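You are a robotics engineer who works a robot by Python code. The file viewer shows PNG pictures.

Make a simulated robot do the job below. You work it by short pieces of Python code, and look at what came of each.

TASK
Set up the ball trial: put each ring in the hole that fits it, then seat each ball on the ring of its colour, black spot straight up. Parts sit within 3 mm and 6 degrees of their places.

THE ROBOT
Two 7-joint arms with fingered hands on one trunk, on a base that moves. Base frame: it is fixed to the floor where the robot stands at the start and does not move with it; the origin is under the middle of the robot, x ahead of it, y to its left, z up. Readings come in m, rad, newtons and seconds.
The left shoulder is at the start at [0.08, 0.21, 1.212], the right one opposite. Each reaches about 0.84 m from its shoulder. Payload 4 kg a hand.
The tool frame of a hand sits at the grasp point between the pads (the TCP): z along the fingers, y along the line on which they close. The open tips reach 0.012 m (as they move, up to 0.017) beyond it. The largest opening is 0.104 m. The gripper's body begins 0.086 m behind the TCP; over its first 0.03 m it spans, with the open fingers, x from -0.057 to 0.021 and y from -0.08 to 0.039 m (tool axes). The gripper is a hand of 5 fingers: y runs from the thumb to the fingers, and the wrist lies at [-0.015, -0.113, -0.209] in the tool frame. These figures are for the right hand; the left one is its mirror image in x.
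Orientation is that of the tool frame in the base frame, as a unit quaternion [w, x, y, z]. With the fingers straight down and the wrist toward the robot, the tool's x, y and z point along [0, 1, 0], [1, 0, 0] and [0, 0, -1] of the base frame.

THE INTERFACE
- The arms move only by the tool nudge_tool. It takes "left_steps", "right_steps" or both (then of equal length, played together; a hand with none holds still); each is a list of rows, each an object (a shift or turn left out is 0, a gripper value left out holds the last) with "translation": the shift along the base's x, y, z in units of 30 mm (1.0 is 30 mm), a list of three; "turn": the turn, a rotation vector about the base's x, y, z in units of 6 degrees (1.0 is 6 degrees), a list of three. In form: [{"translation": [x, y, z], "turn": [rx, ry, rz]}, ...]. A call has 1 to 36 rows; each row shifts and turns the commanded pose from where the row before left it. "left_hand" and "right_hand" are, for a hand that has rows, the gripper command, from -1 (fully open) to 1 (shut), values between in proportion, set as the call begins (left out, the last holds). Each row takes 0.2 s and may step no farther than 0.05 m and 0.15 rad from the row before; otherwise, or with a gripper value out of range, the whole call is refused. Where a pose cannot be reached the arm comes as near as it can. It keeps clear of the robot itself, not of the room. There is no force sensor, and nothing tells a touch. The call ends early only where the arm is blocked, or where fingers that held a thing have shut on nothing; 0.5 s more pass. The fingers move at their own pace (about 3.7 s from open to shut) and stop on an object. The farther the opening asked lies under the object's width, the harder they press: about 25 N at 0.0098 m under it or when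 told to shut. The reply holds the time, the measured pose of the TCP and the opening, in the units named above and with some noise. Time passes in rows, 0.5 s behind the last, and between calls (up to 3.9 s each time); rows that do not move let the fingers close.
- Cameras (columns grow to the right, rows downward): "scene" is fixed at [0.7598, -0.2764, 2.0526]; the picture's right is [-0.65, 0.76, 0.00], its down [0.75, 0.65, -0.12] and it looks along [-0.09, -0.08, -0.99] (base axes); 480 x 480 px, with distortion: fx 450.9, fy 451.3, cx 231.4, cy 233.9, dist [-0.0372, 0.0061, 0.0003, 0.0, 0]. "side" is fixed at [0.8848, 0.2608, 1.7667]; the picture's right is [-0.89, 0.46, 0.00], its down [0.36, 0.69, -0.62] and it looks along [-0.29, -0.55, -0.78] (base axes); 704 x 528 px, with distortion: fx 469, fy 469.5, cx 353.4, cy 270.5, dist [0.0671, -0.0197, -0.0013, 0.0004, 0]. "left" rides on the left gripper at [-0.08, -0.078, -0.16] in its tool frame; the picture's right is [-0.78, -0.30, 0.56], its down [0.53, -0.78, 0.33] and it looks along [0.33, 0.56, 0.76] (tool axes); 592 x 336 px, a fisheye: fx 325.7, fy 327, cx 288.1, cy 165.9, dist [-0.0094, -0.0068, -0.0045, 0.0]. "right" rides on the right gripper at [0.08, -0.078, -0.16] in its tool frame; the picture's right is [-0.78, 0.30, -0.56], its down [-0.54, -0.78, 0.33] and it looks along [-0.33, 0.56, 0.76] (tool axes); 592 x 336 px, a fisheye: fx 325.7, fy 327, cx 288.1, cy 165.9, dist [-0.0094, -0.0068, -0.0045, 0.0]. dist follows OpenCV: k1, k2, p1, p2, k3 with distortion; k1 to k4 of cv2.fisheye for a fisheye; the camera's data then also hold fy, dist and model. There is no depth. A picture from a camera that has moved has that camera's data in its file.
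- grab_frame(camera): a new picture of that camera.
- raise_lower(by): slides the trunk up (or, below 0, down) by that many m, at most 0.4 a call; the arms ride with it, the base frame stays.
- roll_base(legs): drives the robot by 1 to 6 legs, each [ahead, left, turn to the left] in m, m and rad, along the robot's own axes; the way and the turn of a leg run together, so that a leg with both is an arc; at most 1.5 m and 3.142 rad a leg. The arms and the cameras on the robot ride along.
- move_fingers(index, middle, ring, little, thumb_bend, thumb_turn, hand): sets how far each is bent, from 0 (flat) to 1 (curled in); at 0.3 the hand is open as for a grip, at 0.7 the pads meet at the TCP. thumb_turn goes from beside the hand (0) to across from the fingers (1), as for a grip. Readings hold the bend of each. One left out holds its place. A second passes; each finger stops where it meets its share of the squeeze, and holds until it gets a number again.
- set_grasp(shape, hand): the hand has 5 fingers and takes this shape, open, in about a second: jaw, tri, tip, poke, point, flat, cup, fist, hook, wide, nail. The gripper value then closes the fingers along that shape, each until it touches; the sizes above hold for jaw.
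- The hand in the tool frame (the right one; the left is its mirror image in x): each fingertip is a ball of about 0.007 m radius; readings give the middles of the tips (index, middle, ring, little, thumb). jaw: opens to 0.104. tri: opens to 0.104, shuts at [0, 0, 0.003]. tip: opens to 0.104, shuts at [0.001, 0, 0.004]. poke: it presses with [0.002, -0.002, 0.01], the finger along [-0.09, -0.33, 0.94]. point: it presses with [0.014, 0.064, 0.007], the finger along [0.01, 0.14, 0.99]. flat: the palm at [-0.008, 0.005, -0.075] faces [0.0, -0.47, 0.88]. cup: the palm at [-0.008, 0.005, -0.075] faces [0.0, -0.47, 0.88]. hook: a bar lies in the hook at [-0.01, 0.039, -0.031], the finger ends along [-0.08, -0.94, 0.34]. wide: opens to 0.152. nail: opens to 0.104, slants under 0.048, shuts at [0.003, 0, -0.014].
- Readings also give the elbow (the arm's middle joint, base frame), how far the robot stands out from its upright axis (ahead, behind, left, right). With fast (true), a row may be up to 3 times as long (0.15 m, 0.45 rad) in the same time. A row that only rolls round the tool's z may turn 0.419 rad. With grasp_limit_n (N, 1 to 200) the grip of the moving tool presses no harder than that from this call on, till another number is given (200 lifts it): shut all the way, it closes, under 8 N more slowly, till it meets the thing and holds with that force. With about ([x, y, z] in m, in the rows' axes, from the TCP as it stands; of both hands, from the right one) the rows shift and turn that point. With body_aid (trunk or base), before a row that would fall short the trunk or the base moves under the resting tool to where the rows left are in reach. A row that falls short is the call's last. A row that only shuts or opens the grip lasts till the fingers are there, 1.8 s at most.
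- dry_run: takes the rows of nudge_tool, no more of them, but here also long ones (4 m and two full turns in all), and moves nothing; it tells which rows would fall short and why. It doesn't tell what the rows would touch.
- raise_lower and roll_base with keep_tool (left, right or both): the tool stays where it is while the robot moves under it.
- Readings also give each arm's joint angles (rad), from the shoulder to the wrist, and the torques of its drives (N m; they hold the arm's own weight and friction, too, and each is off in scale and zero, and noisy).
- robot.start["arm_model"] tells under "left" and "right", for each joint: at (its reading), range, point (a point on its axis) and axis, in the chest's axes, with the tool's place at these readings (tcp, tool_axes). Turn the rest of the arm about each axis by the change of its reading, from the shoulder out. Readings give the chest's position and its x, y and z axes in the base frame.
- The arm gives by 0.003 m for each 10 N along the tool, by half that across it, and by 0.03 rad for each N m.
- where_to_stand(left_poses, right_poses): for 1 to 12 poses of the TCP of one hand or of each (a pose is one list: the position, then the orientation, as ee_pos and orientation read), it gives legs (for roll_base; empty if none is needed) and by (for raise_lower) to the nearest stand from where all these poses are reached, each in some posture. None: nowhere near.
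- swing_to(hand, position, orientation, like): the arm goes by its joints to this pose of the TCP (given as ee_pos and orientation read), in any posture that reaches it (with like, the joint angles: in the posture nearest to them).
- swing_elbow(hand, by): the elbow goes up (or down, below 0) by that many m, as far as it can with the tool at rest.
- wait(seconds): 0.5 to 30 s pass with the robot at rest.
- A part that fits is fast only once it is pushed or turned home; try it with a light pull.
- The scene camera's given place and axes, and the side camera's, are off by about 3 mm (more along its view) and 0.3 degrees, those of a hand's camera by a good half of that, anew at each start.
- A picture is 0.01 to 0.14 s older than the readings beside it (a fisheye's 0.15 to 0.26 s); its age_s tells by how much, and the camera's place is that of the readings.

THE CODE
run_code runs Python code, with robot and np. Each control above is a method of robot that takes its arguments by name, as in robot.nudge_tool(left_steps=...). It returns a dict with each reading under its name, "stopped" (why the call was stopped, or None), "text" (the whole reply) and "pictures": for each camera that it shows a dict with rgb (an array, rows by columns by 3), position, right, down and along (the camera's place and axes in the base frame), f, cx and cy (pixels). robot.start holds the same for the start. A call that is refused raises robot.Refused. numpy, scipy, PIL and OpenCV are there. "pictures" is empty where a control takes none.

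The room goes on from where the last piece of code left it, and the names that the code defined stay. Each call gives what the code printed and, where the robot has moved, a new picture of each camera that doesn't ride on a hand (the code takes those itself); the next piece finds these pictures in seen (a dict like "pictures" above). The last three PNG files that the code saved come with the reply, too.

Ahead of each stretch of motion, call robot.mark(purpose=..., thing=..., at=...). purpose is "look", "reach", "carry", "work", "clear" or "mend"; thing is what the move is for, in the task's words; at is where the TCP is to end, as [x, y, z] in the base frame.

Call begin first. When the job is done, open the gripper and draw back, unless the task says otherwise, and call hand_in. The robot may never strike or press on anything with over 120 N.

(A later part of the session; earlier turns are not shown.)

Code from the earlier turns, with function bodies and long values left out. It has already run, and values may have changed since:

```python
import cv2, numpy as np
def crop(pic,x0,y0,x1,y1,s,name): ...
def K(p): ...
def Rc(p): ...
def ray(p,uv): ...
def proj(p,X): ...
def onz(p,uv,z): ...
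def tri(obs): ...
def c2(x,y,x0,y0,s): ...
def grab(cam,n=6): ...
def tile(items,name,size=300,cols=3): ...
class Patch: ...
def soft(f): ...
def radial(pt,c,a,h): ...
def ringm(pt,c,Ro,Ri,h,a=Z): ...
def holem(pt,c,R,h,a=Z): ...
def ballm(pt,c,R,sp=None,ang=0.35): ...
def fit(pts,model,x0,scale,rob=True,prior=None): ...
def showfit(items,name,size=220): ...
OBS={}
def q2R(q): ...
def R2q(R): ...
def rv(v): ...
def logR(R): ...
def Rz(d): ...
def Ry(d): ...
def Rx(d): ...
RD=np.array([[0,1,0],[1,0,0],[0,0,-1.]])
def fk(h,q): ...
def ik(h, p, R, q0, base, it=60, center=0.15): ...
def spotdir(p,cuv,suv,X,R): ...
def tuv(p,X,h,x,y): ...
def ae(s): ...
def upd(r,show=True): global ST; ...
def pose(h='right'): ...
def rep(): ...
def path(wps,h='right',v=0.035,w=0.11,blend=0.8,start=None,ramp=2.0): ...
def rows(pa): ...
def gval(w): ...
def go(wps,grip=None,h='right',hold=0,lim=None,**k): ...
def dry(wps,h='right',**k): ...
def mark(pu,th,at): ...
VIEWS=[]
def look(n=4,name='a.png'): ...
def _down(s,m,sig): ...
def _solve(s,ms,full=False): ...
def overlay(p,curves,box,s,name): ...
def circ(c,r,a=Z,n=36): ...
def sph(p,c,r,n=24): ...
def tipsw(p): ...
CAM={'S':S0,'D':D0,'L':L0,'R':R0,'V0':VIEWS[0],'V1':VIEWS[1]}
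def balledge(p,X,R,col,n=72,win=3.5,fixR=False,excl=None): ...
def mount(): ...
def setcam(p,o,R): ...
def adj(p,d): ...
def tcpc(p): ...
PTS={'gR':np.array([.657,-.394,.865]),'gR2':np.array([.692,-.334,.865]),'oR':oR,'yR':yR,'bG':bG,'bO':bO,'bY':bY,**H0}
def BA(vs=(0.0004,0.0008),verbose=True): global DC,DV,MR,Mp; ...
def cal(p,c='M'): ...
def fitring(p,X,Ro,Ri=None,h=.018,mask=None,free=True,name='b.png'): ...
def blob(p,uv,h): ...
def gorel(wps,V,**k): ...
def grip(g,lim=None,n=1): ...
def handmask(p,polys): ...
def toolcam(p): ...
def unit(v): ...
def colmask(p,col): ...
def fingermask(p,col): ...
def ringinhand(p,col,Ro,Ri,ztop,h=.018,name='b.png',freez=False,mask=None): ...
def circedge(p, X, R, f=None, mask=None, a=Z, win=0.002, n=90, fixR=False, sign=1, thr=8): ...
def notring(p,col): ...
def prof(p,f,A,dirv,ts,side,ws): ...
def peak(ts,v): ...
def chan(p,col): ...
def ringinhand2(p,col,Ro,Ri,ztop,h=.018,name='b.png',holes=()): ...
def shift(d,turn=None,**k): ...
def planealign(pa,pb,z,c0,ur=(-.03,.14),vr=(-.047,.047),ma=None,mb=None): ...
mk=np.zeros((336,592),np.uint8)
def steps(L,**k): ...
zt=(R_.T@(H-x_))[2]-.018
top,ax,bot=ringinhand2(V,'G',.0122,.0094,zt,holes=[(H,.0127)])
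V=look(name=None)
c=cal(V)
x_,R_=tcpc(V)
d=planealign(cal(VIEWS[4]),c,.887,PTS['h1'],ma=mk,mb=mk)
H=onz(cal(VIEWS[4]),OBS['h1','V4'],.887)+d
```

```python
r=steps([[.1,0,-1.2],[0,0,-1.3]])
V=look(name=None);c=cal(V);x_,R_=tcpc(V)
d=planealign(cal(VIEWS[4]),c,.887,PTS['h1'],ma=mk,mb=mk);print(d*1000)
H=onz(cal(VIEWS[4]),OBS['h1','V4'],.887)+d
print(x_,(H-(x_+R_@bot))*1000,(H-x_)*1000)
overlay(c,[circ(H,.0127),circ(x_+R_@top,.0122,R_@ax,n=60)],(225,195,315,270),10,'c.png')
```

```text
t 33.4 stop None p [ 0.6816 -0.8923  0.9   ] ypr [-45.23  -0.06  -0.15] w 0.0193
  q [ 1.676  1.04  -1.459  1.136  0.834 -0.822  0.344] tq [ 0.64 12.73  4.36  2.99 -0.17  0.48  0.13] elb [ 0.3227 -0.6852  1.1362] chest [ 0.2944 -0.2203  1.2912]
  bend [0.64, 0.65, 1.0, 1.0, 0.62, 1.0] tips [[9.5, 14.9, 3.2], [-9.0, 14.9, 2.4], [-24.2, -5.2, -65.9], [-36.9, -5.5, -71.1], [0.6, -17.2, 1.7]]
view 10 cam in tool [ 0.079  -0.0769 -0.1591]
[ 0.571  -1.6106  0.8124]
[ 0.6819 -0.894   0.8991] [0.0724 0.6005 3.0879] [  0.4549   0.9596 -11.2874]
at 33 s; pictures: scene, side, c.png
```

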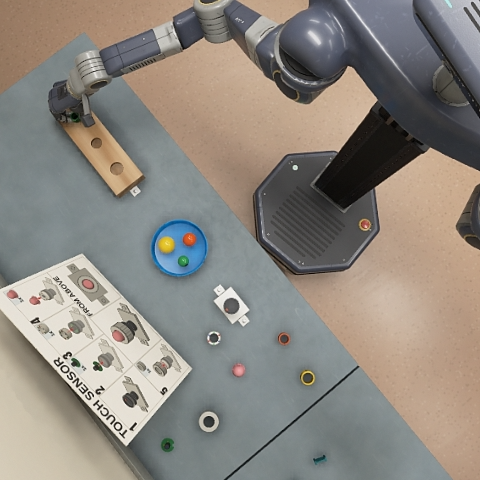

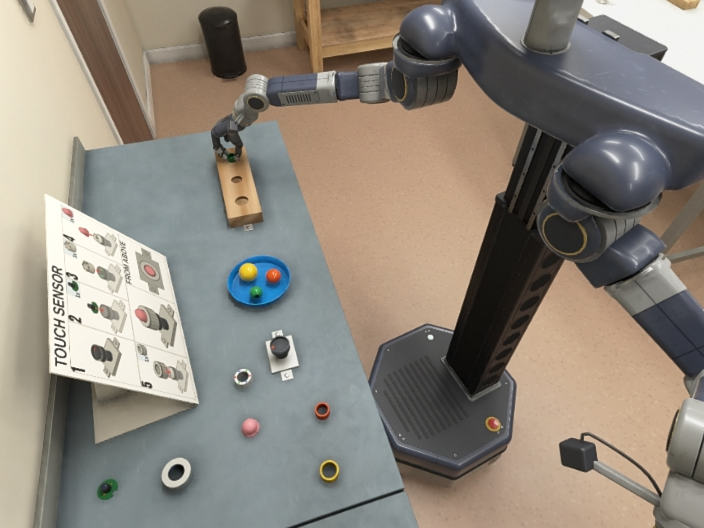

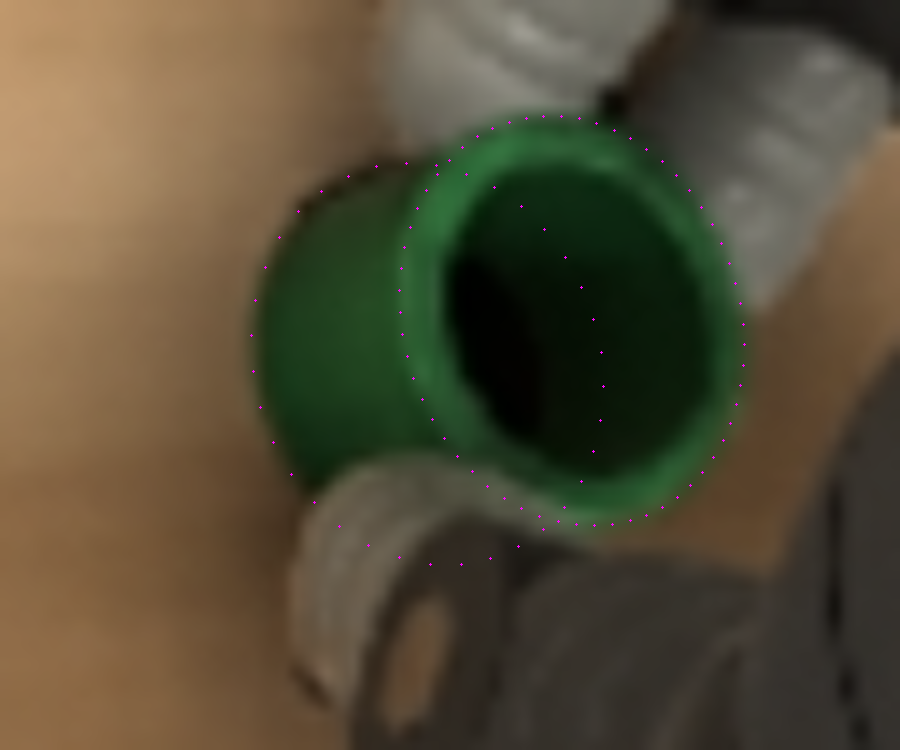

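```python
mark('clear','green ring',PTS['h1']+[0,0,.05])
r=steps([[0,0,.6],[0,0,.6],[0,0,0],[0,0,0],[0,0,1],[0,0,6],[0,0,12],[0,0,12],[0,0,6]],right_hand=gval(.040))
V=look();c=cal(V);x_,R_=tcpc(V)
d=planealign(cal(VIEWS[4]),c,.887,PTS['h1'],ma=mk,mb=mk);print(d*1000)
H=onz(cal(VIEWS[4]),OBS['h1','V4'],.887)+d
def ringinhole(V,H,col,Ro,Ri,name='b.png'):
    c=cal(V);pt=Patch(c,H+[0,0,.005],Ro+.008,fingermask(V,col))
    def mod(pt,x):
        t=H+x[:3];a=ringm(pt,t,x[3],x[4],x[2]);b=ringm(pt,t,x[3],x[4],.018);return a[:3]+b[3:]
    x,e=fit([pt],mod,[0,0,.010,Ro,Ri],.001);print('in hole',np.round(x*1000,2),e);showfit([(pt,mod(pt,x))],name,300);return x
x=ringinhole(V,H,'G',.0122,.0094)
overlay(c,[circ(H,.0127)],(205,195,295,270),10,'c.png')
```

```text
t 36.4 stop None p [ 0.6813 -0.8926  0.9382] ypr [-45.23  -0.06  -0.15] w 0.041
  q [ 1.693  1.091 -1.421  1.21   0.859 -0.913  0.353] tq [ 0.4  13.64  4.91  2.83 -0.23  0.65  0.13] elb [ 0.3195 -0.6899  1.1487] chest [ 0.2944 -0.2205  1.2911]
  bend [0.55, 0.55, 0.95, 0.96, 0.53, 1.0] tips [[9.3, 25.3, 4.4], [-9.0, 26.9, 4.1], [-24.3, -6.8, -55.9], [-36.4, -8.0, -61.3], [0.0, -27.5, 1.1]]
view 11 cam in tool [ 0.0793 -0.0781 -0.1597]
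[-0.3944 -0.0142  2.8682]
in hole [-0.38  0.48 11.12 12.31  9.25] 2.265248216464492
at 36 s; pictures: scene, side, a.png, b.png, c.png
```

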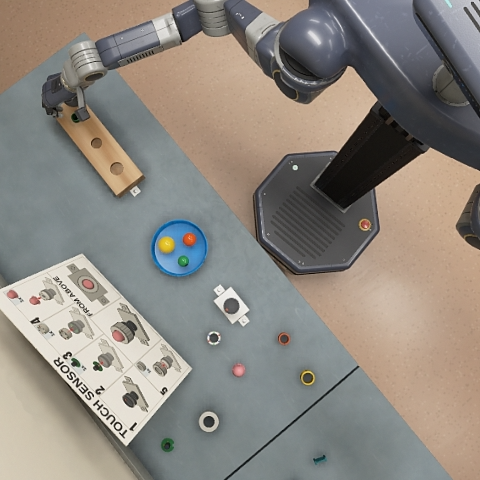

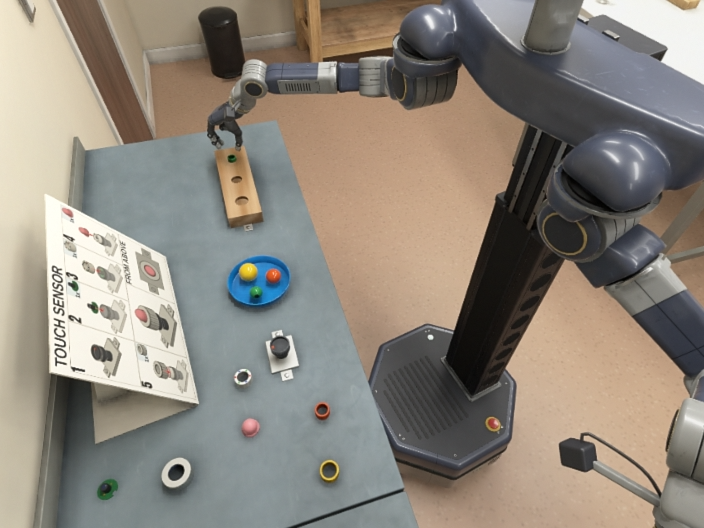

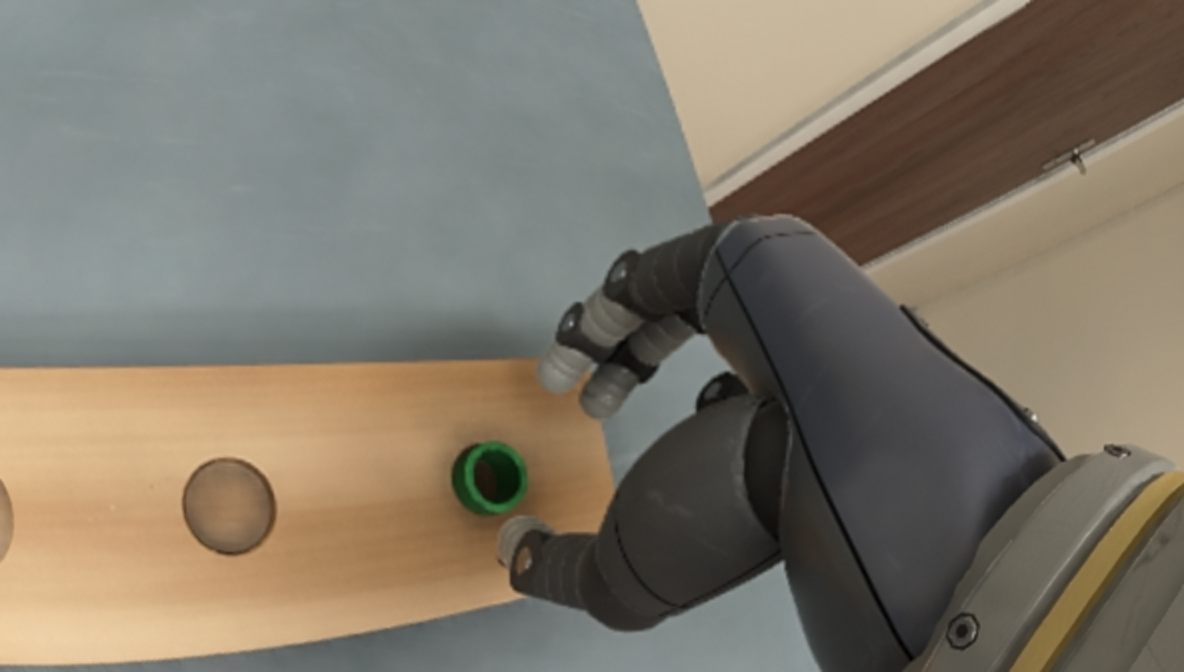

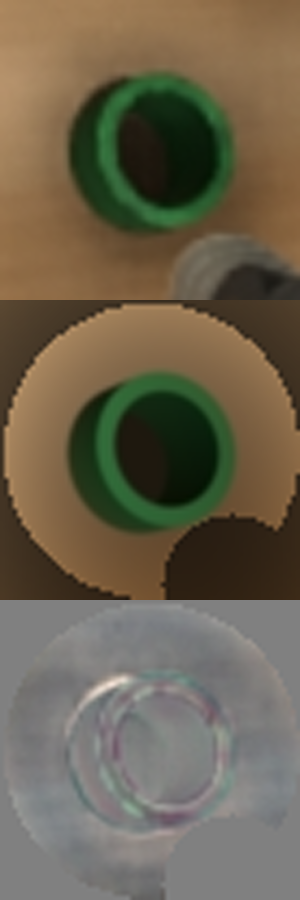

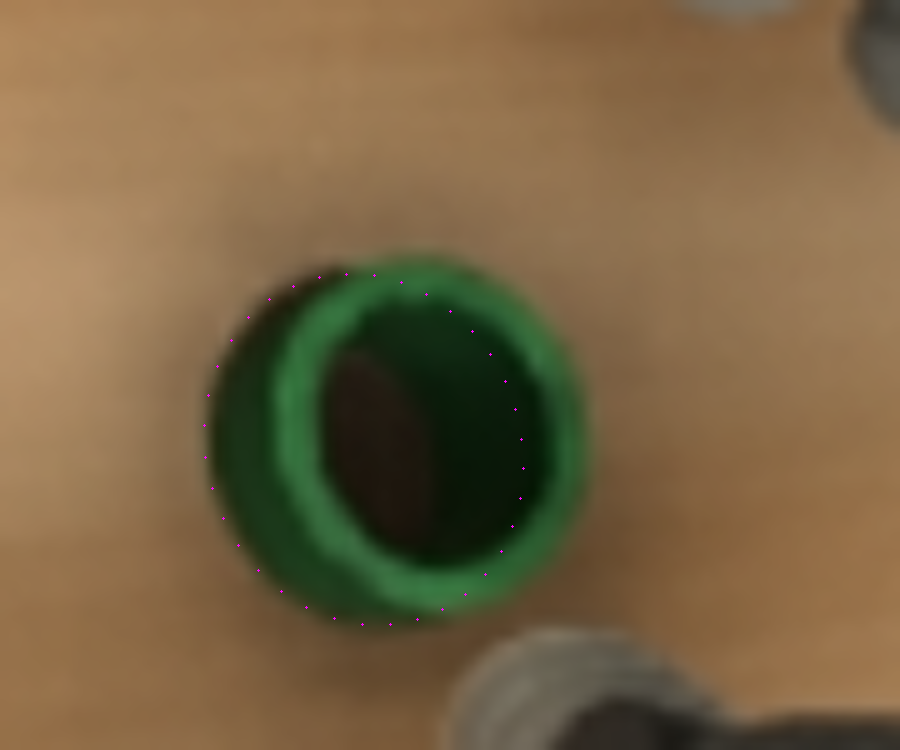

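```python
p0,R_=pose();X=PTS['oR'];R=Rz(15)@RD
wp=[(p0+[0.005,.05,.04],Rz(-42)@RD),(np.array([.72,-.45,.99]),Rz(-10)@RD),(X+[-.005,-.04,.085],Rz(13)@RD),(X+[0,0,.024],R)]
dry(wp,v=.045)
mark('reach','orange ring',X)
r=go(wp,v=0.045,grip=gval(.046))
V=look();CAM['V12']=V
Y=fitring(cal(V),X,.0148,mask=fingermask(V,'O'));print(tcpc(V)[0])
```

```text
every row is in reach
right fingertips at the last pose, as now bent (base frame): [[0.791, -0.079, 0.888], [0.797, -0.096, 0.888], [0.768, -0.121, 0.948], [0.77, -0.132, 0.954], [0.741, -0.102, 0.89]]
21 rows
t 41.6 stop None p [ 0.7681 -0.0954  0.892 ] ypr [15.27 -0.18  0.14] w 0.0458
  q [-0.059  0.89  -1.41   1.312  0.281 -1.237  1.178] tq [ 0.55 11.72  4.06  3.77 -0.75  0.22  0.08] elb [ 0.6046 -0.4362  1.1013] chest [ 0.2943 -0.2175  1.2916]
  bend [0.52, 0.52, 0.95, 0.96, 0.51, 1.0] tips [[9.3, 29.6, 3.9], [-9.0, 29.7, 4.3], [-24.3, -6.8, -55.9], [-36.4, -8.0, -61.3], [0.1, -30.7, 1.8]]
view 12 cam in tool [ 0.0806 -0.0776 -0.1593]
ring [768.173  -95.3556  14.6114  11.2643  18.1967] 2.04
[ 0.7678 -0.0952  0.891 ]
at 42 s; pictures: scene, side, a.png, b.png
```

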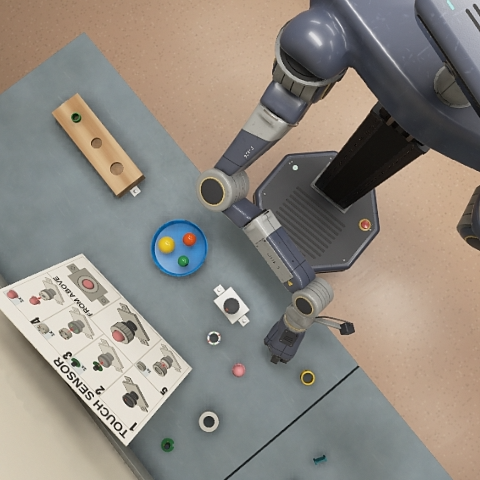

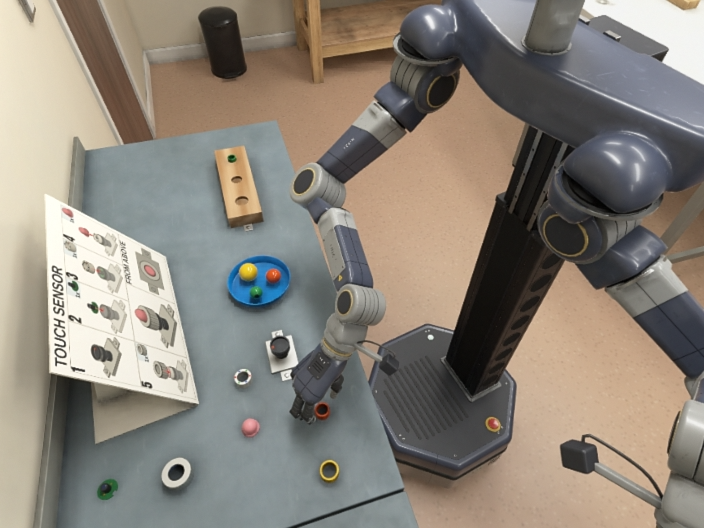

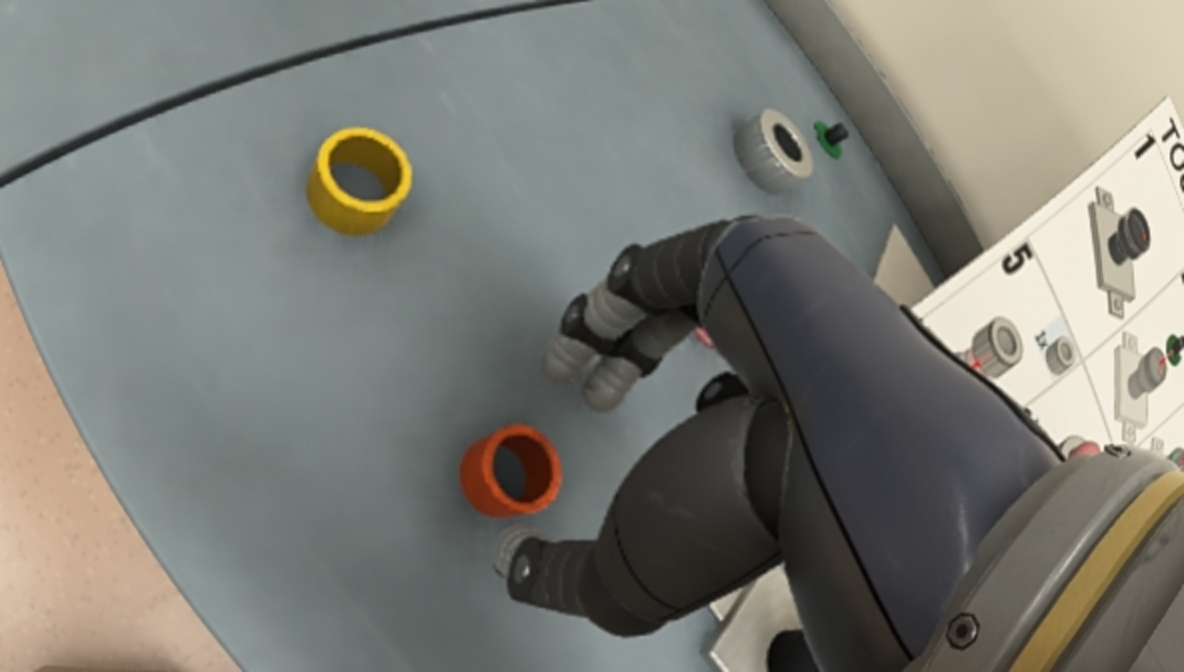

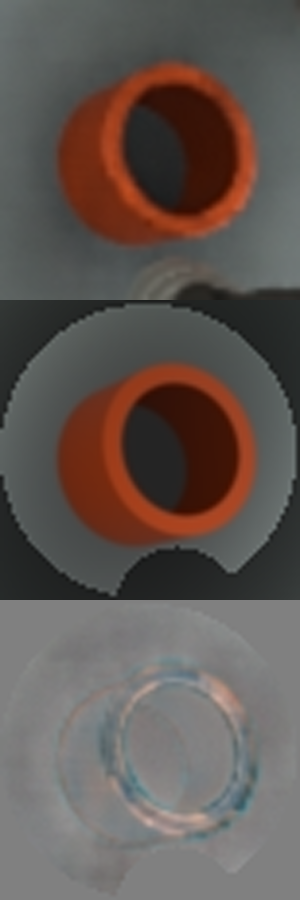

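```python
OBS['oR','V12']=proj(cal(V),Y)
Y2=fitring(cal(V),PTS['yR'],.0175,name=None);OBS['yR','V12']=proj(cal(V),Y2)
BA(vs=(.0008,.0015),verbose=False)
Y=onz(cal(V),OBS['oR','V12'],PTS['oR'][2]-(adj(V,DC['V12'])['position']-V['position'])[2]);R=Rz(15)@RD
tgt=Y-R@np.array([-.0003,.0006,-.0003]);print(tgt)
mark('reach','orange ring',tgt)
r=gorel([(tgt,R)],V,v=0.012,ramp=1)
r=grip(1,10)
V=look(name=None)
crop(V,220,150,340,310,5,'c.png')
top,ax,bot=ringinhand2(V,'O',.0146,.0113,-.0005)
```

```text
ring [804.628   13.4402  17.2799  13.57    17.9177] 2.31
M [ 0.64 -1.3   1.18  0.05  4.5  -0.28]
V5 [ 0.01  0.06 -0.01 -0.03  0.   -0.02]
V12 [-0.58 -0.34  0.    0.26 -0.41  0.05]
bG [ 785.07 -422.15  871.26] [0.86 0.86 1.33]
bO [ 731.75 -446.98  874.72] [0.83 0.84 1.34]
bY [ 780.95 -482.33  878.85] [0.85 0.88 1.35]
gR [ 657.35 -394.13  869.07] [0.85 0.81 1.32]
gR2 [ 693.3  -333.81  869.06] [0.82 0.78 1.33]
h1 [ 681.79 -892.02  887.4 ] [0.74 1.3  1.76]
h2 [ 698.1  -803.61  887.4 ] [0.72 1.   1.76]
h3 [ 714.66 -715.36  887.4 ] [0.82 1.03 1.76]
oR [767.99 -94.4  869.34] [1.02 0.82 1.45]
pink [ 983.3 -561.9  911.4] [1.02 1.08 1.5 ]
red [ 805.69 -255.06  892.04] [0.97 0.82 1.35]
yR [804.36  14.   869.43] [1.14 0.9  1.44]
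cost 14.249402102741133
[ 0.7674 -0.095   0.8693]
3 rows
t 42.6 stop None p [ 0.7674 -0.0956  0.8693] ypr [15.27 -0.16 -0.02] w 0.0458
  q [-0.07   0.857 -1.419  1.264  0.25  -1.185  1.19 ] tq [ 0.57 11.71  3.74  3.91 -0.82  0.28  0.13] elb [ 0.5961 -0.4353  1.0936] chest [ 0.2944 -0.2175  1.2916]
  bend [0.52, 0.52, 0.95, 0.96, 0.51, 1.0] tips [[9.3, 29.6, 3.9], [-9.0, 29.7, 4.3], [-24.3, -6.8, -55.9], [-36.4, -8.0, -61.3], [0.1, -30.7, 1.8]]
t 44.7 stop None p [ 0.7674 -0.0958  0.8694] ypr [15.27 -0.16 -0.02] w 0.0222
  q [-0.068  0.857 -1.419  1.264  0.25  -1.187  1.19 ] tq [ 0.45 11.82  3.95  3.67 -0.76  0.23  0.13] elb [ 0.5961 -0.4353  1.0936] chest [ 0.2943 -0.2176  1.2916]
  bend [0.63, 0.64, 0.99, 0.99, 0.6, 1.0] tips [[9.4, 15.7, 4.3], [-8.3, 14.6, 3.9], [-24.9, -7.1, -61.0], [-36.2, -6.9, -66.5], [0.8, -21.2, 2.7]]
view 13 cam in tool [ 0.0809 -0.0769 -0.1595]
in hand top [ 1.52 -1.83] bottom [ 1.59 -1.77 17.5 ] tilt [-0.2 -0.2] R [14.32 11.18] 1.58
at 45 s; pictures: scene, side, c.png, b.png
```

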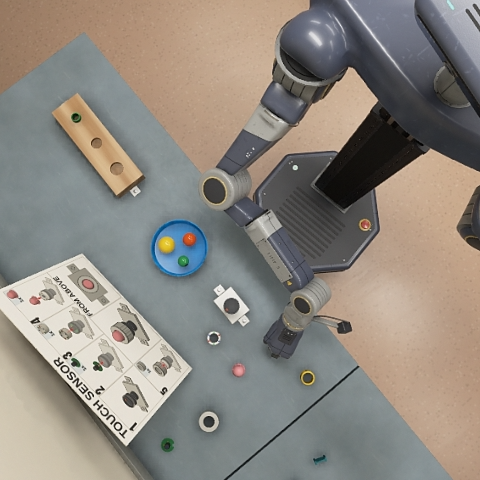

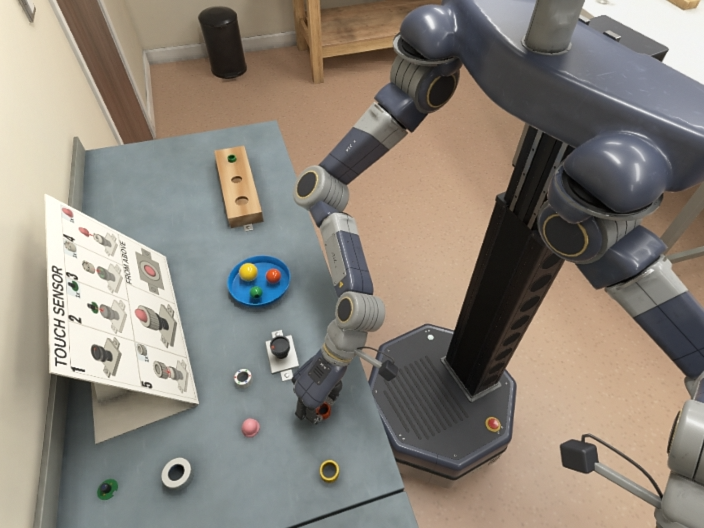

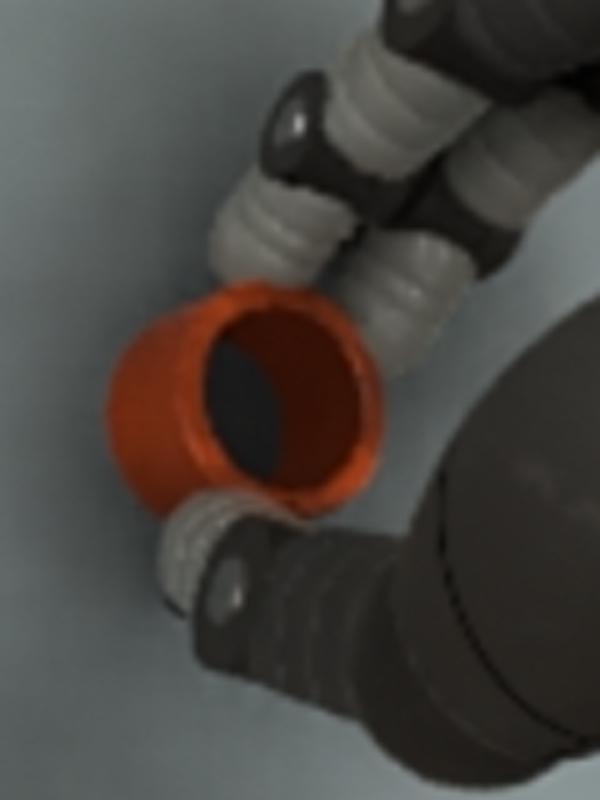

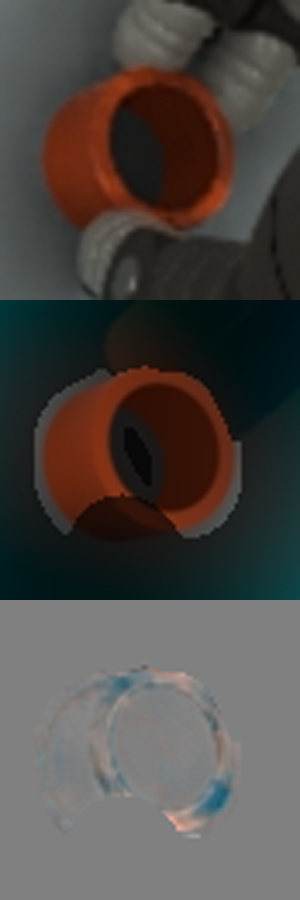

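```python
p0,R_=pose();X=PTS['h2'];R=Rz(-5)@RD;off=-R@np.array([.001,-.001,0])
wp=[(p0+[0,0,.045],R_),(p0+[-.01,-.06,.095],Rz(13)@RD),(X+off+[0,.06,.085],Rz(-4)@RD),(X+off+[0,0,.056],R)]
dry(wp,v=.042)
mark('carry','orange ring',X+[0,0,.012])
r=go(wp,v=0.042)
V=look();CAM['V14']=V;c=cal(V);x_,R_=tcpc(V);cv=[]
HH={}
for n,R in [('h2',.0152),('h3',.018)]:
    X,R,e,E=circedge(c,PTS[n],R,mask=notring(V,'O') if n=='h2' else None,win=.003);print(n,X*1000,R*1000,e,len(E));OBS[n,'V14']=proj(c,X);cv+=[E];HH[n]=X
top,ax,bot=ringinhand2(V,'O',.0146,.0113,-.0003,holes=[(HH['h2'],.0152)])
overlay(c,cv,(70,120,320,290),4,'c.png')
print(x_,(HH['h2']-(x_+R_@bot))*1000,R_@ax)
```

```text
every row is in reach
right fingertips at the last pose, as now bent (base frame): [[0.716, -0.796, 0.94], [0.713, -0.814, 0.94], [0.69, -0.828, 1.005], [0.689, -0.839, 1.01], [0.678, -0.802, 0.941]]
21 rows
t 50.2 stop None p [ 0.6999 -0.804   0.9452] ypr [-5.27 -0.25 -0.23] w 0.02
  q [ 1.745  1.168 -1.553  1.297  1.445 -0.876 -0.452] tq [ 0.11 12.12  5.75  1.68  0.36  0.7   0.06] elb [ 0.303  -0.7006  1.1724] chest [ 0.2933 -0.2201  1.2922]
  bend [0.63, 0.64, 1.0, 1.0, 0.6, 1.0] tips [[9.4, 15.7, 4.3], [-7.5, 15.9, 4.2], [-24.8, -4.5, -66.0], [-36.5, -5.9, -70.4], [0.0, -21.8, 2.9]]
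view 14 cam in tool [ 0.0801 -0.0787 -0.1599]
h2 [ 698.7193 -803.2627  887.4029] 15.180617441192297 0.07229151824080506 55
h3 [ 715.108  -714.3929  887.4004] 17.966100131459882 0.05109390987282844 90
in hand top [ 2.07 -2.39] bottom [ 1.41 -2.37 17.69] tilt [ 2.1 -0.1] R [14.37 11.19] 1.81
[ 0.6994 -0.8034  0.9449] [  1.538   -1.4518 -39.7589] [-0.0013  0.0384  0.9993]
at 50 s; pictures: scene, side, a.png, b.png, c.png
```

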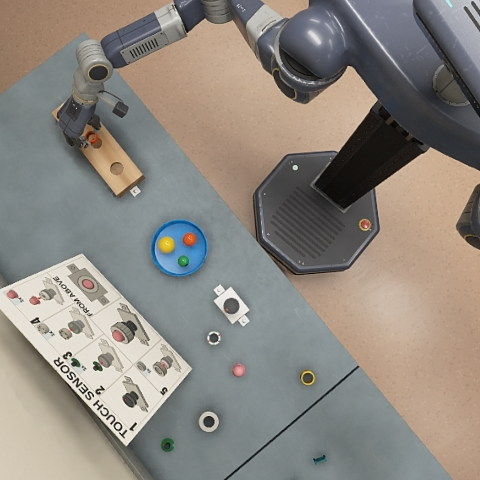

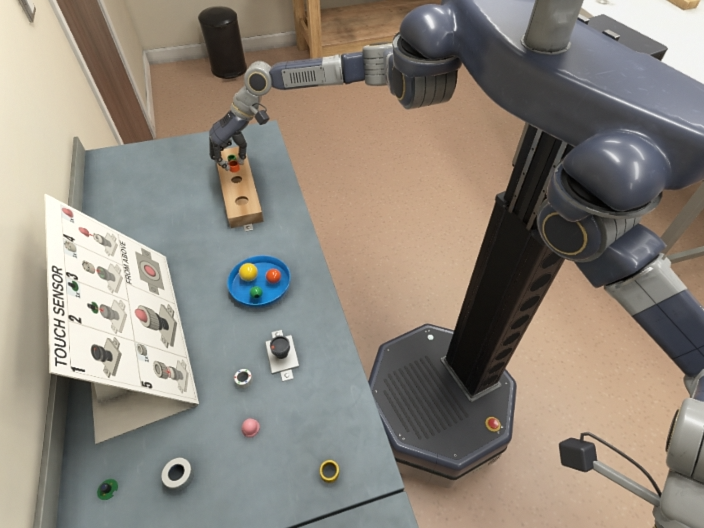

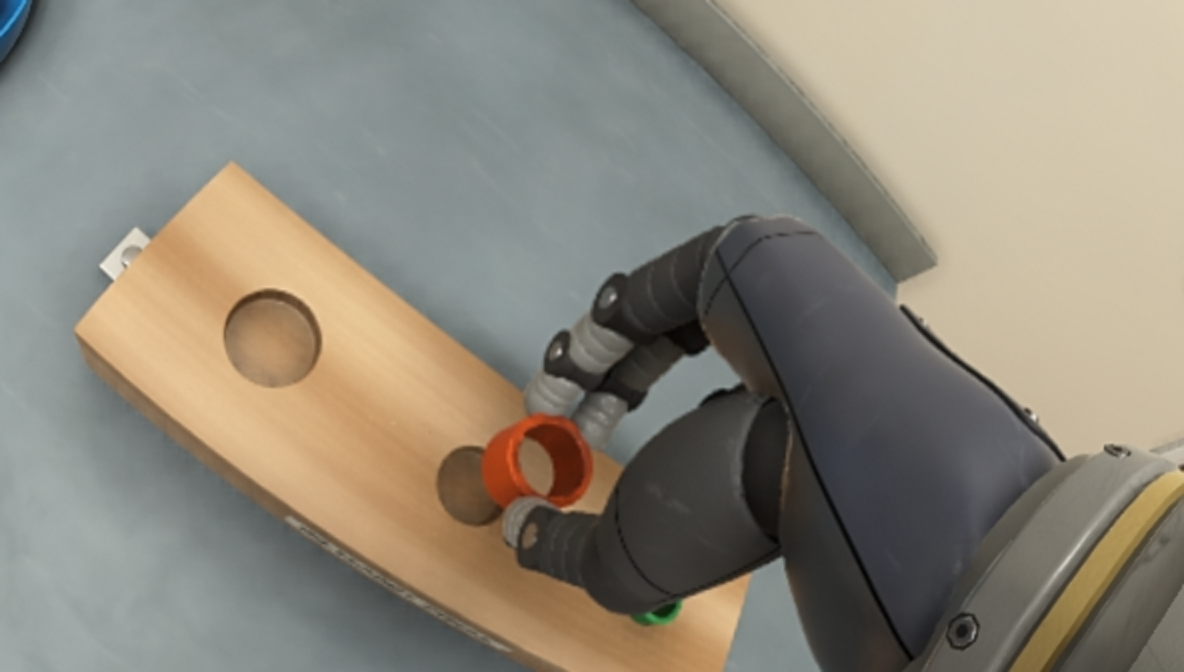

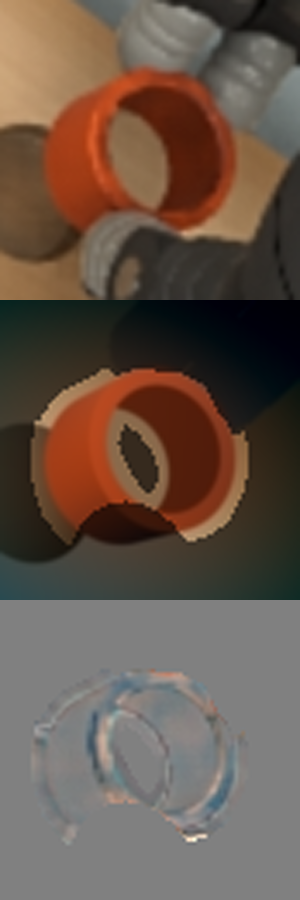

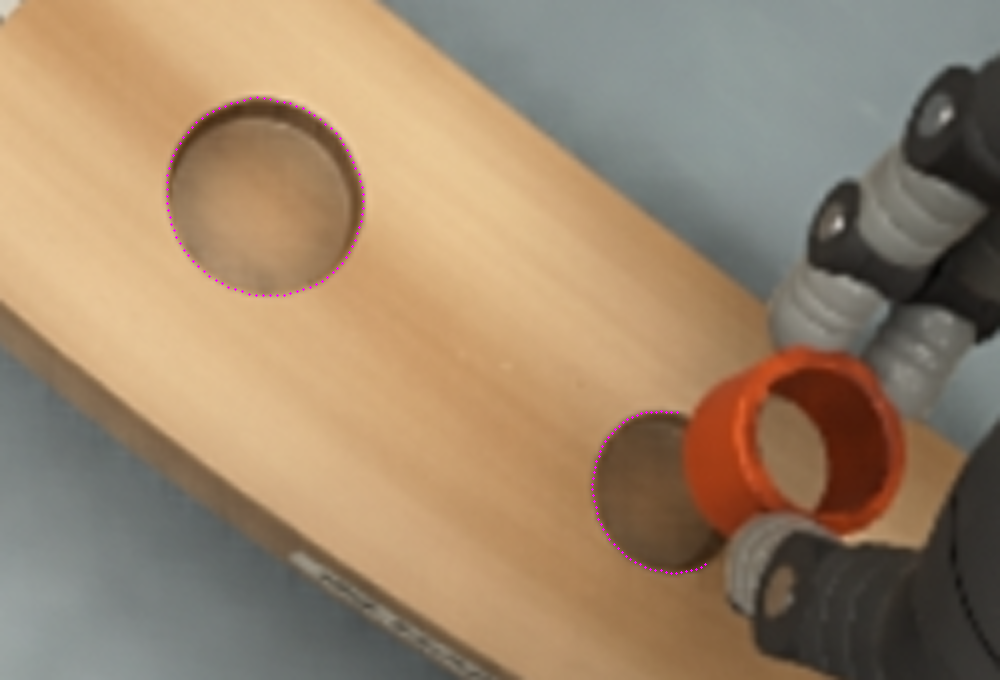

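```python
BA(vs=(.0008,.0015),verbose=False)
r=shift([.0019,-.0018,-.034],turn=[np.radians(1.0),0,0],v=.014,ramp=1.5)
V=look(name=None);c=cal(V);x_,R_=tcpc(V);Sn=cal(grab('scene',6),'S');Dn=cal(grab('side',6),'D')
X3,R,e,E=circedge(c,PTS['h3'],.018,win=.003);print(X3*1000,R*1000,e)
top,ax,bot=ringinhand2(V,'O',.0146,.0113,.0003,holes=[(X3+PTS['h2']-PTS['h3'],.0152)])
H=X3+PTS['h2']-PTS['h3'];print(x_,(H-(x_+R_@bot))*1000,R_@ax)
overlay(c,[circ(H,.0152),circ(x_+R_@bot,.0146,R_@ax,n=90)],(220,195,310,275),10,'c.png')
tile([(Sn,proj(Sn,H+[0,0,.01]),14),(Dn,proj(Dn,H+[0,0,.01]),14)],'a.png',450,2)
```

```text
M [ 0.69 -1.25  0.93  0.28  4.58 -0.17]
V12 [-0.55 -0.35 -0.03  0.27 -0.4   0.04]
V14 [ 0.18  0.37  0.12 -0.33  0.18  0.02]
bG [ 784.91 -422.01  871.72] [0.83 0.82 1.26]
bO [ 731.62 -446.84  875.19] [0.8  0.8  1.27]
bY [ 780.8  -482.17  879.33] [0.82 0.84 1.28]
gR [ 657.23 -394.02  869.5 ] [0.83 0.78 1.27]
gR2 [ 693.17 -333.71  869.49] [0.8  0.75 1.27]
h1 [ 681.8  -891.45  888.3 ] [0.72 1.13 1.46]
h2 [ 698.08 -803.32  888.3 ] [0.68 0.89 1.46]
h3 [ 714.47 -714.82  888.3 ] [0.72 0.83 1.46]
oR [767.81 -94.38 869.74] [0.99 0.8  1.41]
pink [ 983.05 -561.68  911.87] [0.97 1.01 1.41]
red [ 805.52 -255.01  892.42] [0.94 0.8  1.3 ]
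yR [804.17  13.96 869.82] [1.1  0.88 1.39]
cost 14.678761072872206
4 rows
t 51.4 stop None p [ 0.7008 -0.8048  0.9107] ypr [-5.1   0.45  1.03] w 0.02
  q [ 1.716  1.103 -1.553  1.208  1.449 -0.85  -0.525] tq [ 0.71 12.53  5.01  2.51  0.29  0.69  0.22] elb [ 0.3112 -0.6901  1.1588] chest [ 0.2934 -0.2201  1.2922]
  bend [0.63, 0.64, 1.0, 1.0, 0.6, 1.0] tips [[9.4, 15.7, 4.3], [-7.5, 15.9, 4.2], [-24.8, -4.5, -66.0], [-36.5, -5.9, -70.4], [0.0, -21.8, 2.9]]
view 15 cam in tool [ 0.0799 -0.0799 -0.1603]
[ 713.5742 -715.047   888.2992] 17.934794772401325 0.05009543163236758
in hand top [ 1.69 -2.11] bottom [ 0.92 -2.38 18.28] tilt [2.4 0.9] R [14.6  11.27] 2.03
[ 0.6994 -0.8049  0.9112] [ 0.1323 -0.1658 -4.659 ] [0.0225 0.0221 0.9995]
at 51 s; pictures: scene, side, b.png, c.png, a.png
```

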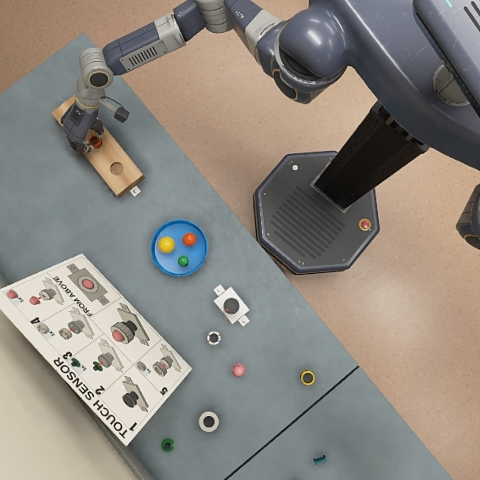

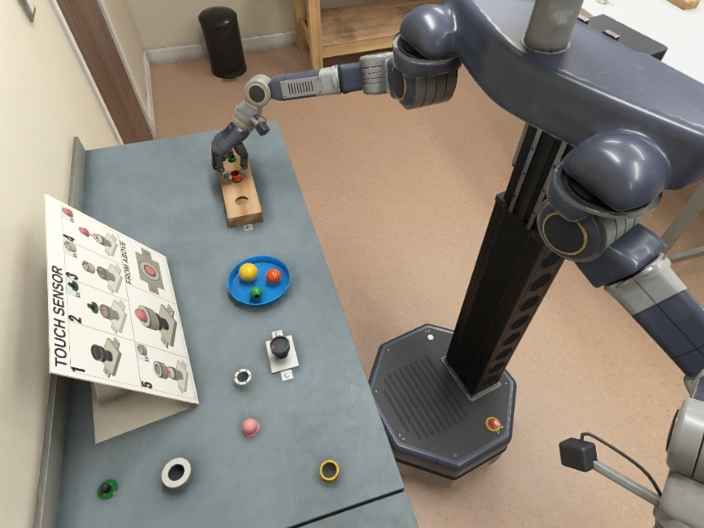

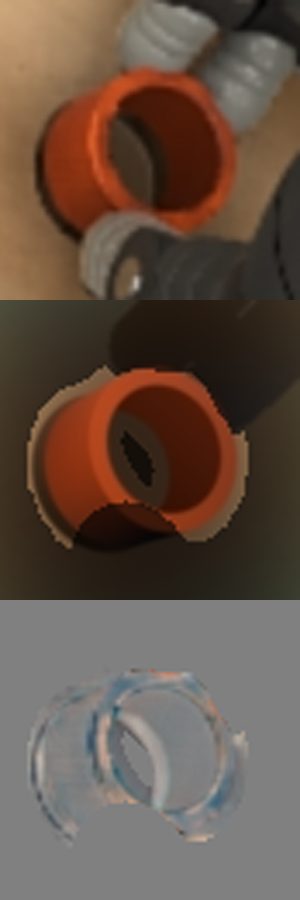

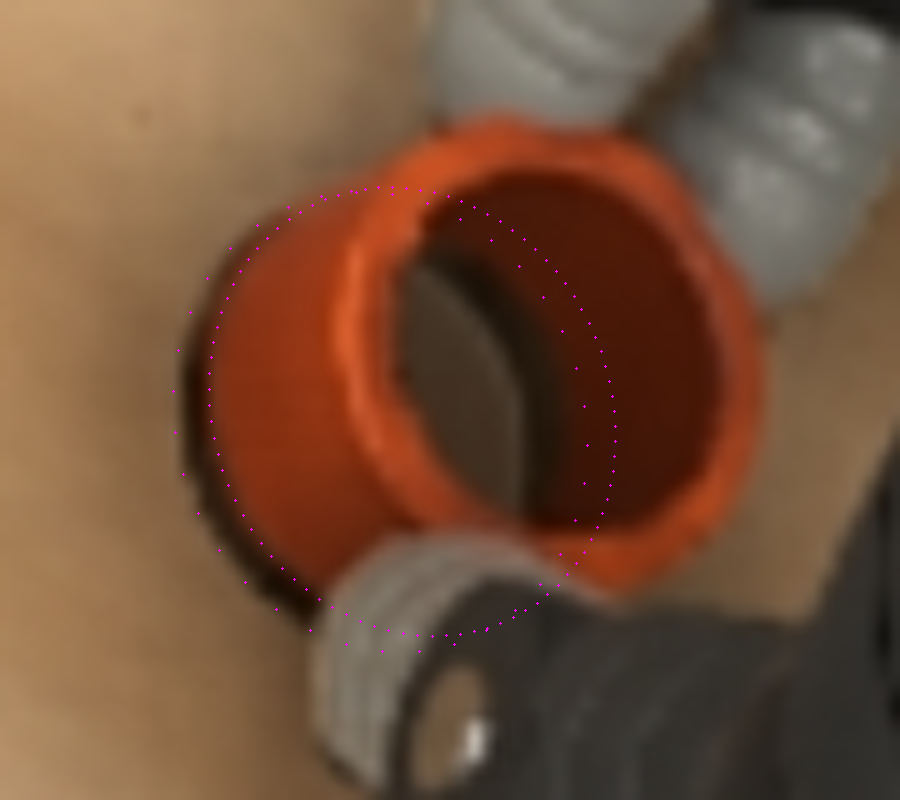

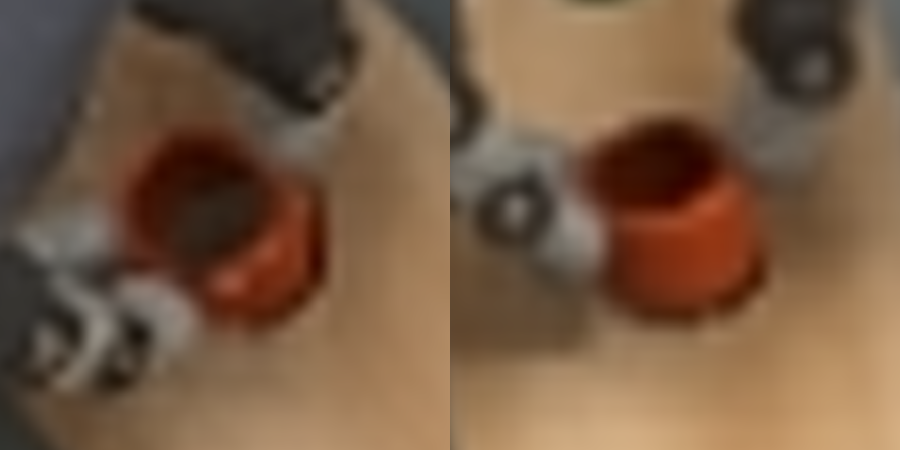

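```python
def nearedge(V,H,R):
    c=cal(V);mm=fingermask(V,'O').copy();u=proj(c,H);mm[:,int(u[0]-8):]=0
    X,R,e,E=circedge(c,H,R,mask=mm,fixR=True,win=.0012);print('rim',np.round((X-H)*1000,2),e,len(E));return X
H2=nearedge(V,H,.0152);print((H2-(x_+R_@bot))*1000)
def fixedring(Sn,Dn,T,Ro,Ri,a,col):
    out=[];items=[]
    for p in [Sn,Dn]:
        pt=Patch(p,T-[0,0,.009],Ro+.008)
        pt.wt*=_down(pt,1-ringm(pt,T+a*.001,Ro+.002,Ri,.019,a)[0][0],.3)>.3
        mod=lambda pt,x:[(m,min(d,1)) for m,d in ringm(pt,T+[x[0],x[1],0],Ro,Ri,.018,a)]
        x,e=fit([pt],mod,[0,0],.001);print(np.round(x*1000,2),e);out.append(x);items.append((pt,mod(pt,x)))
    showfit(items,'a.png');return out
fixedring(Sn,Dn,PTS['h2']+[0,0,.0227],.0146,.0113,R_@ax,'O')
```

```text
rim [ 0.26 -0.27  0.  ] 0.11037016130047324 31
[ 0.3903 -0.4398 -4.659 ]
[-0.2   2.54] 2.2271141846798237
[0.78 1.21] 2.326251560869464
at 51 s; pictures: a.png
```

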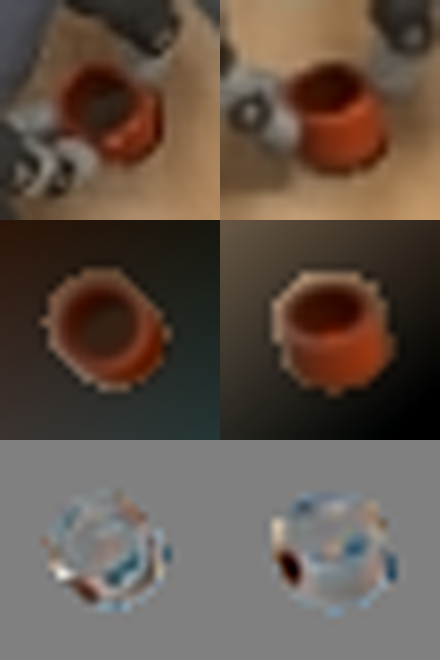

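```python
Vref=V;Href=H2
r=steps([[.4,-.55,-1.2],[0,0,-1.7],[0,0,-1.7],[0,0,-1.6]])
def chk(col,Ro,Rh,ref='h3'):
    global V,c,x_,R_,H
    V=look(name=None);c=cal(V);x_,R_=tcpc(V)
    mk=np.zeros((336,592),np.uint8);mk[:,:212]=1
    d=planealign(cal(Vref),c,Href[2],PTS['h1'],ur=(.05,.245),vr=(-.05,.05),ma=mk,mb=mk);H=Href+d
    print(np.round(d*1000,2),x_,'foot',(H-(x_+R_@bot))*1000,'tcp',(H-x_)*1000)
    overlay(c,[circ(H,Rh),circ(x_+R_@top,Ro,R_@ax,n=60)],(220,195,310,275),10,'c.png')
chk('O',.0146,.0152)
```

```text
t 52.7 stop None p [ 0.7017 -0.8057  0.9065] ypr [-5.27  0.13  1.05] w 0.0216
  q [ 1.709  1.093 -1.552  1.192  1.449 -0.841 -0.538] tq [-0.18 11.3   4.14  2.22  0.39  0.36  0.1 ] elb [ 0.3142 -0.692   1.1548] chest [ 0.2928 -0.2197  1.2922]
  bend [0.63, 0.65, 1.0, 1.0, 0.59, 1.0] tips [[9.1, 15.1, 3.5], [-9.2, 13.8, 2.7], [-24.8, -4.5, -66.0], [-36.5, -5.9, -70.4], [0.0, -21.8, 2.9]]
view 16 cam in tool [ 0.0801 -0.0787 -0.1592]
[ 1.29 -0.44 -0.72] [ 0.7014 -0.806   0.906 ] foot [-0.388   0.2857 -0.1571] tcp [ -2.6841   1.7045 -18.418 ]
at 53 s; pictures: scene, side, c.png
```

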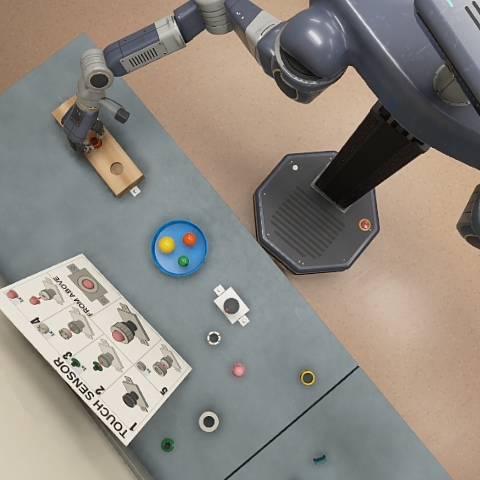

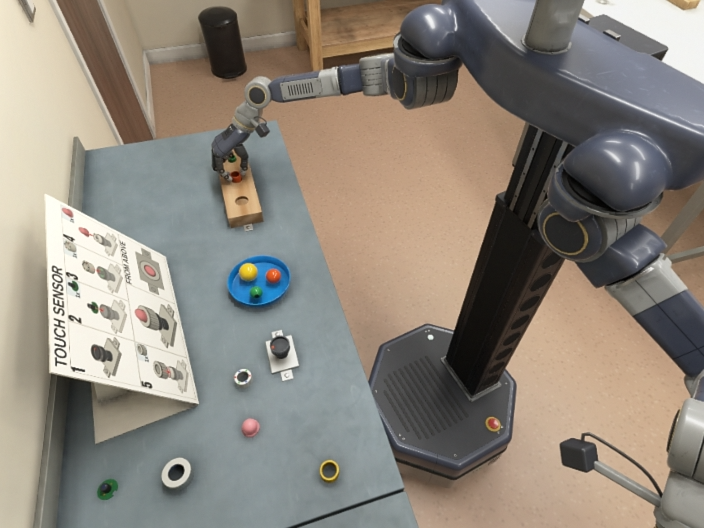

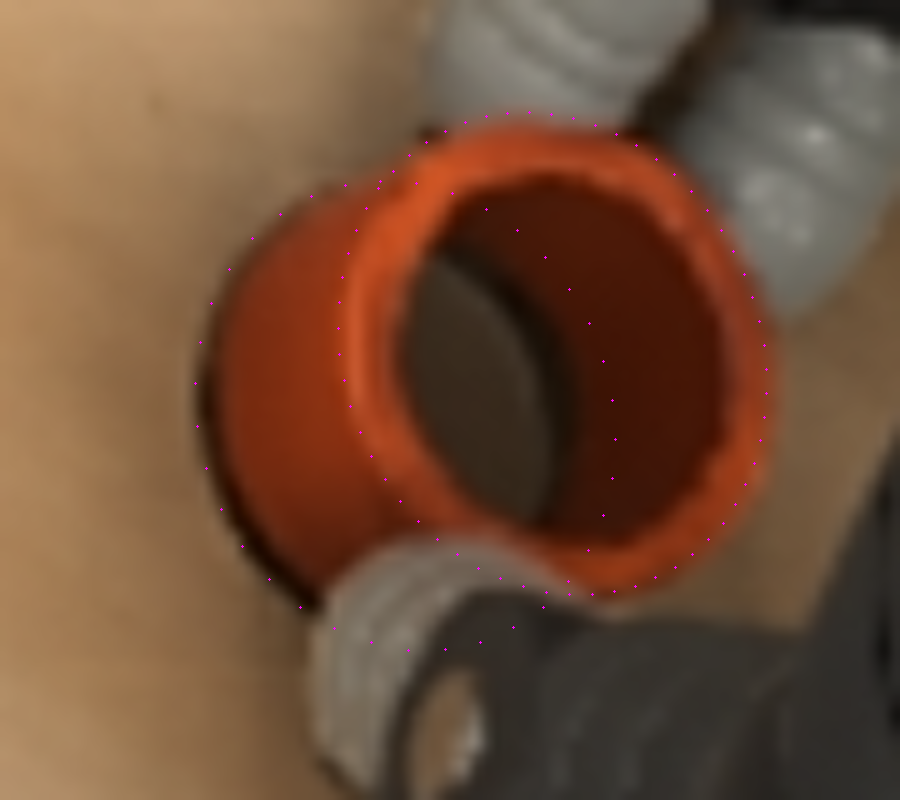

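```python
H=nearedge(V,H,.0152)
zt=(R_.T@(H-x_))[2]-.018
top,ax,bot=ringinhand2(V,'O',.0146,.0113,zt,holes=[(H,.0152)])
print((H-(x_+R_@bot))*1000,R_@ax)
overlay(c,[circ(H,.0152),circ(x_+R_@bot,.0146,R_@ax,n=120)],(220,195,310,275),10,'c.png')
```

```text
rim [ 0.01 -0.04  0.  ] 0.06021476330961284 29
in hand top [ 0.97 -2.33] bottom [ 0.16 -1.87 18.42] tilt [ 2.6 -1.5] R [14.56 11.25] 1.93
[-0.8238  1.0426 -0.0075] [-0.021   0.0314  0.9993]
at 53 s; pictures: b.png, c.png
```

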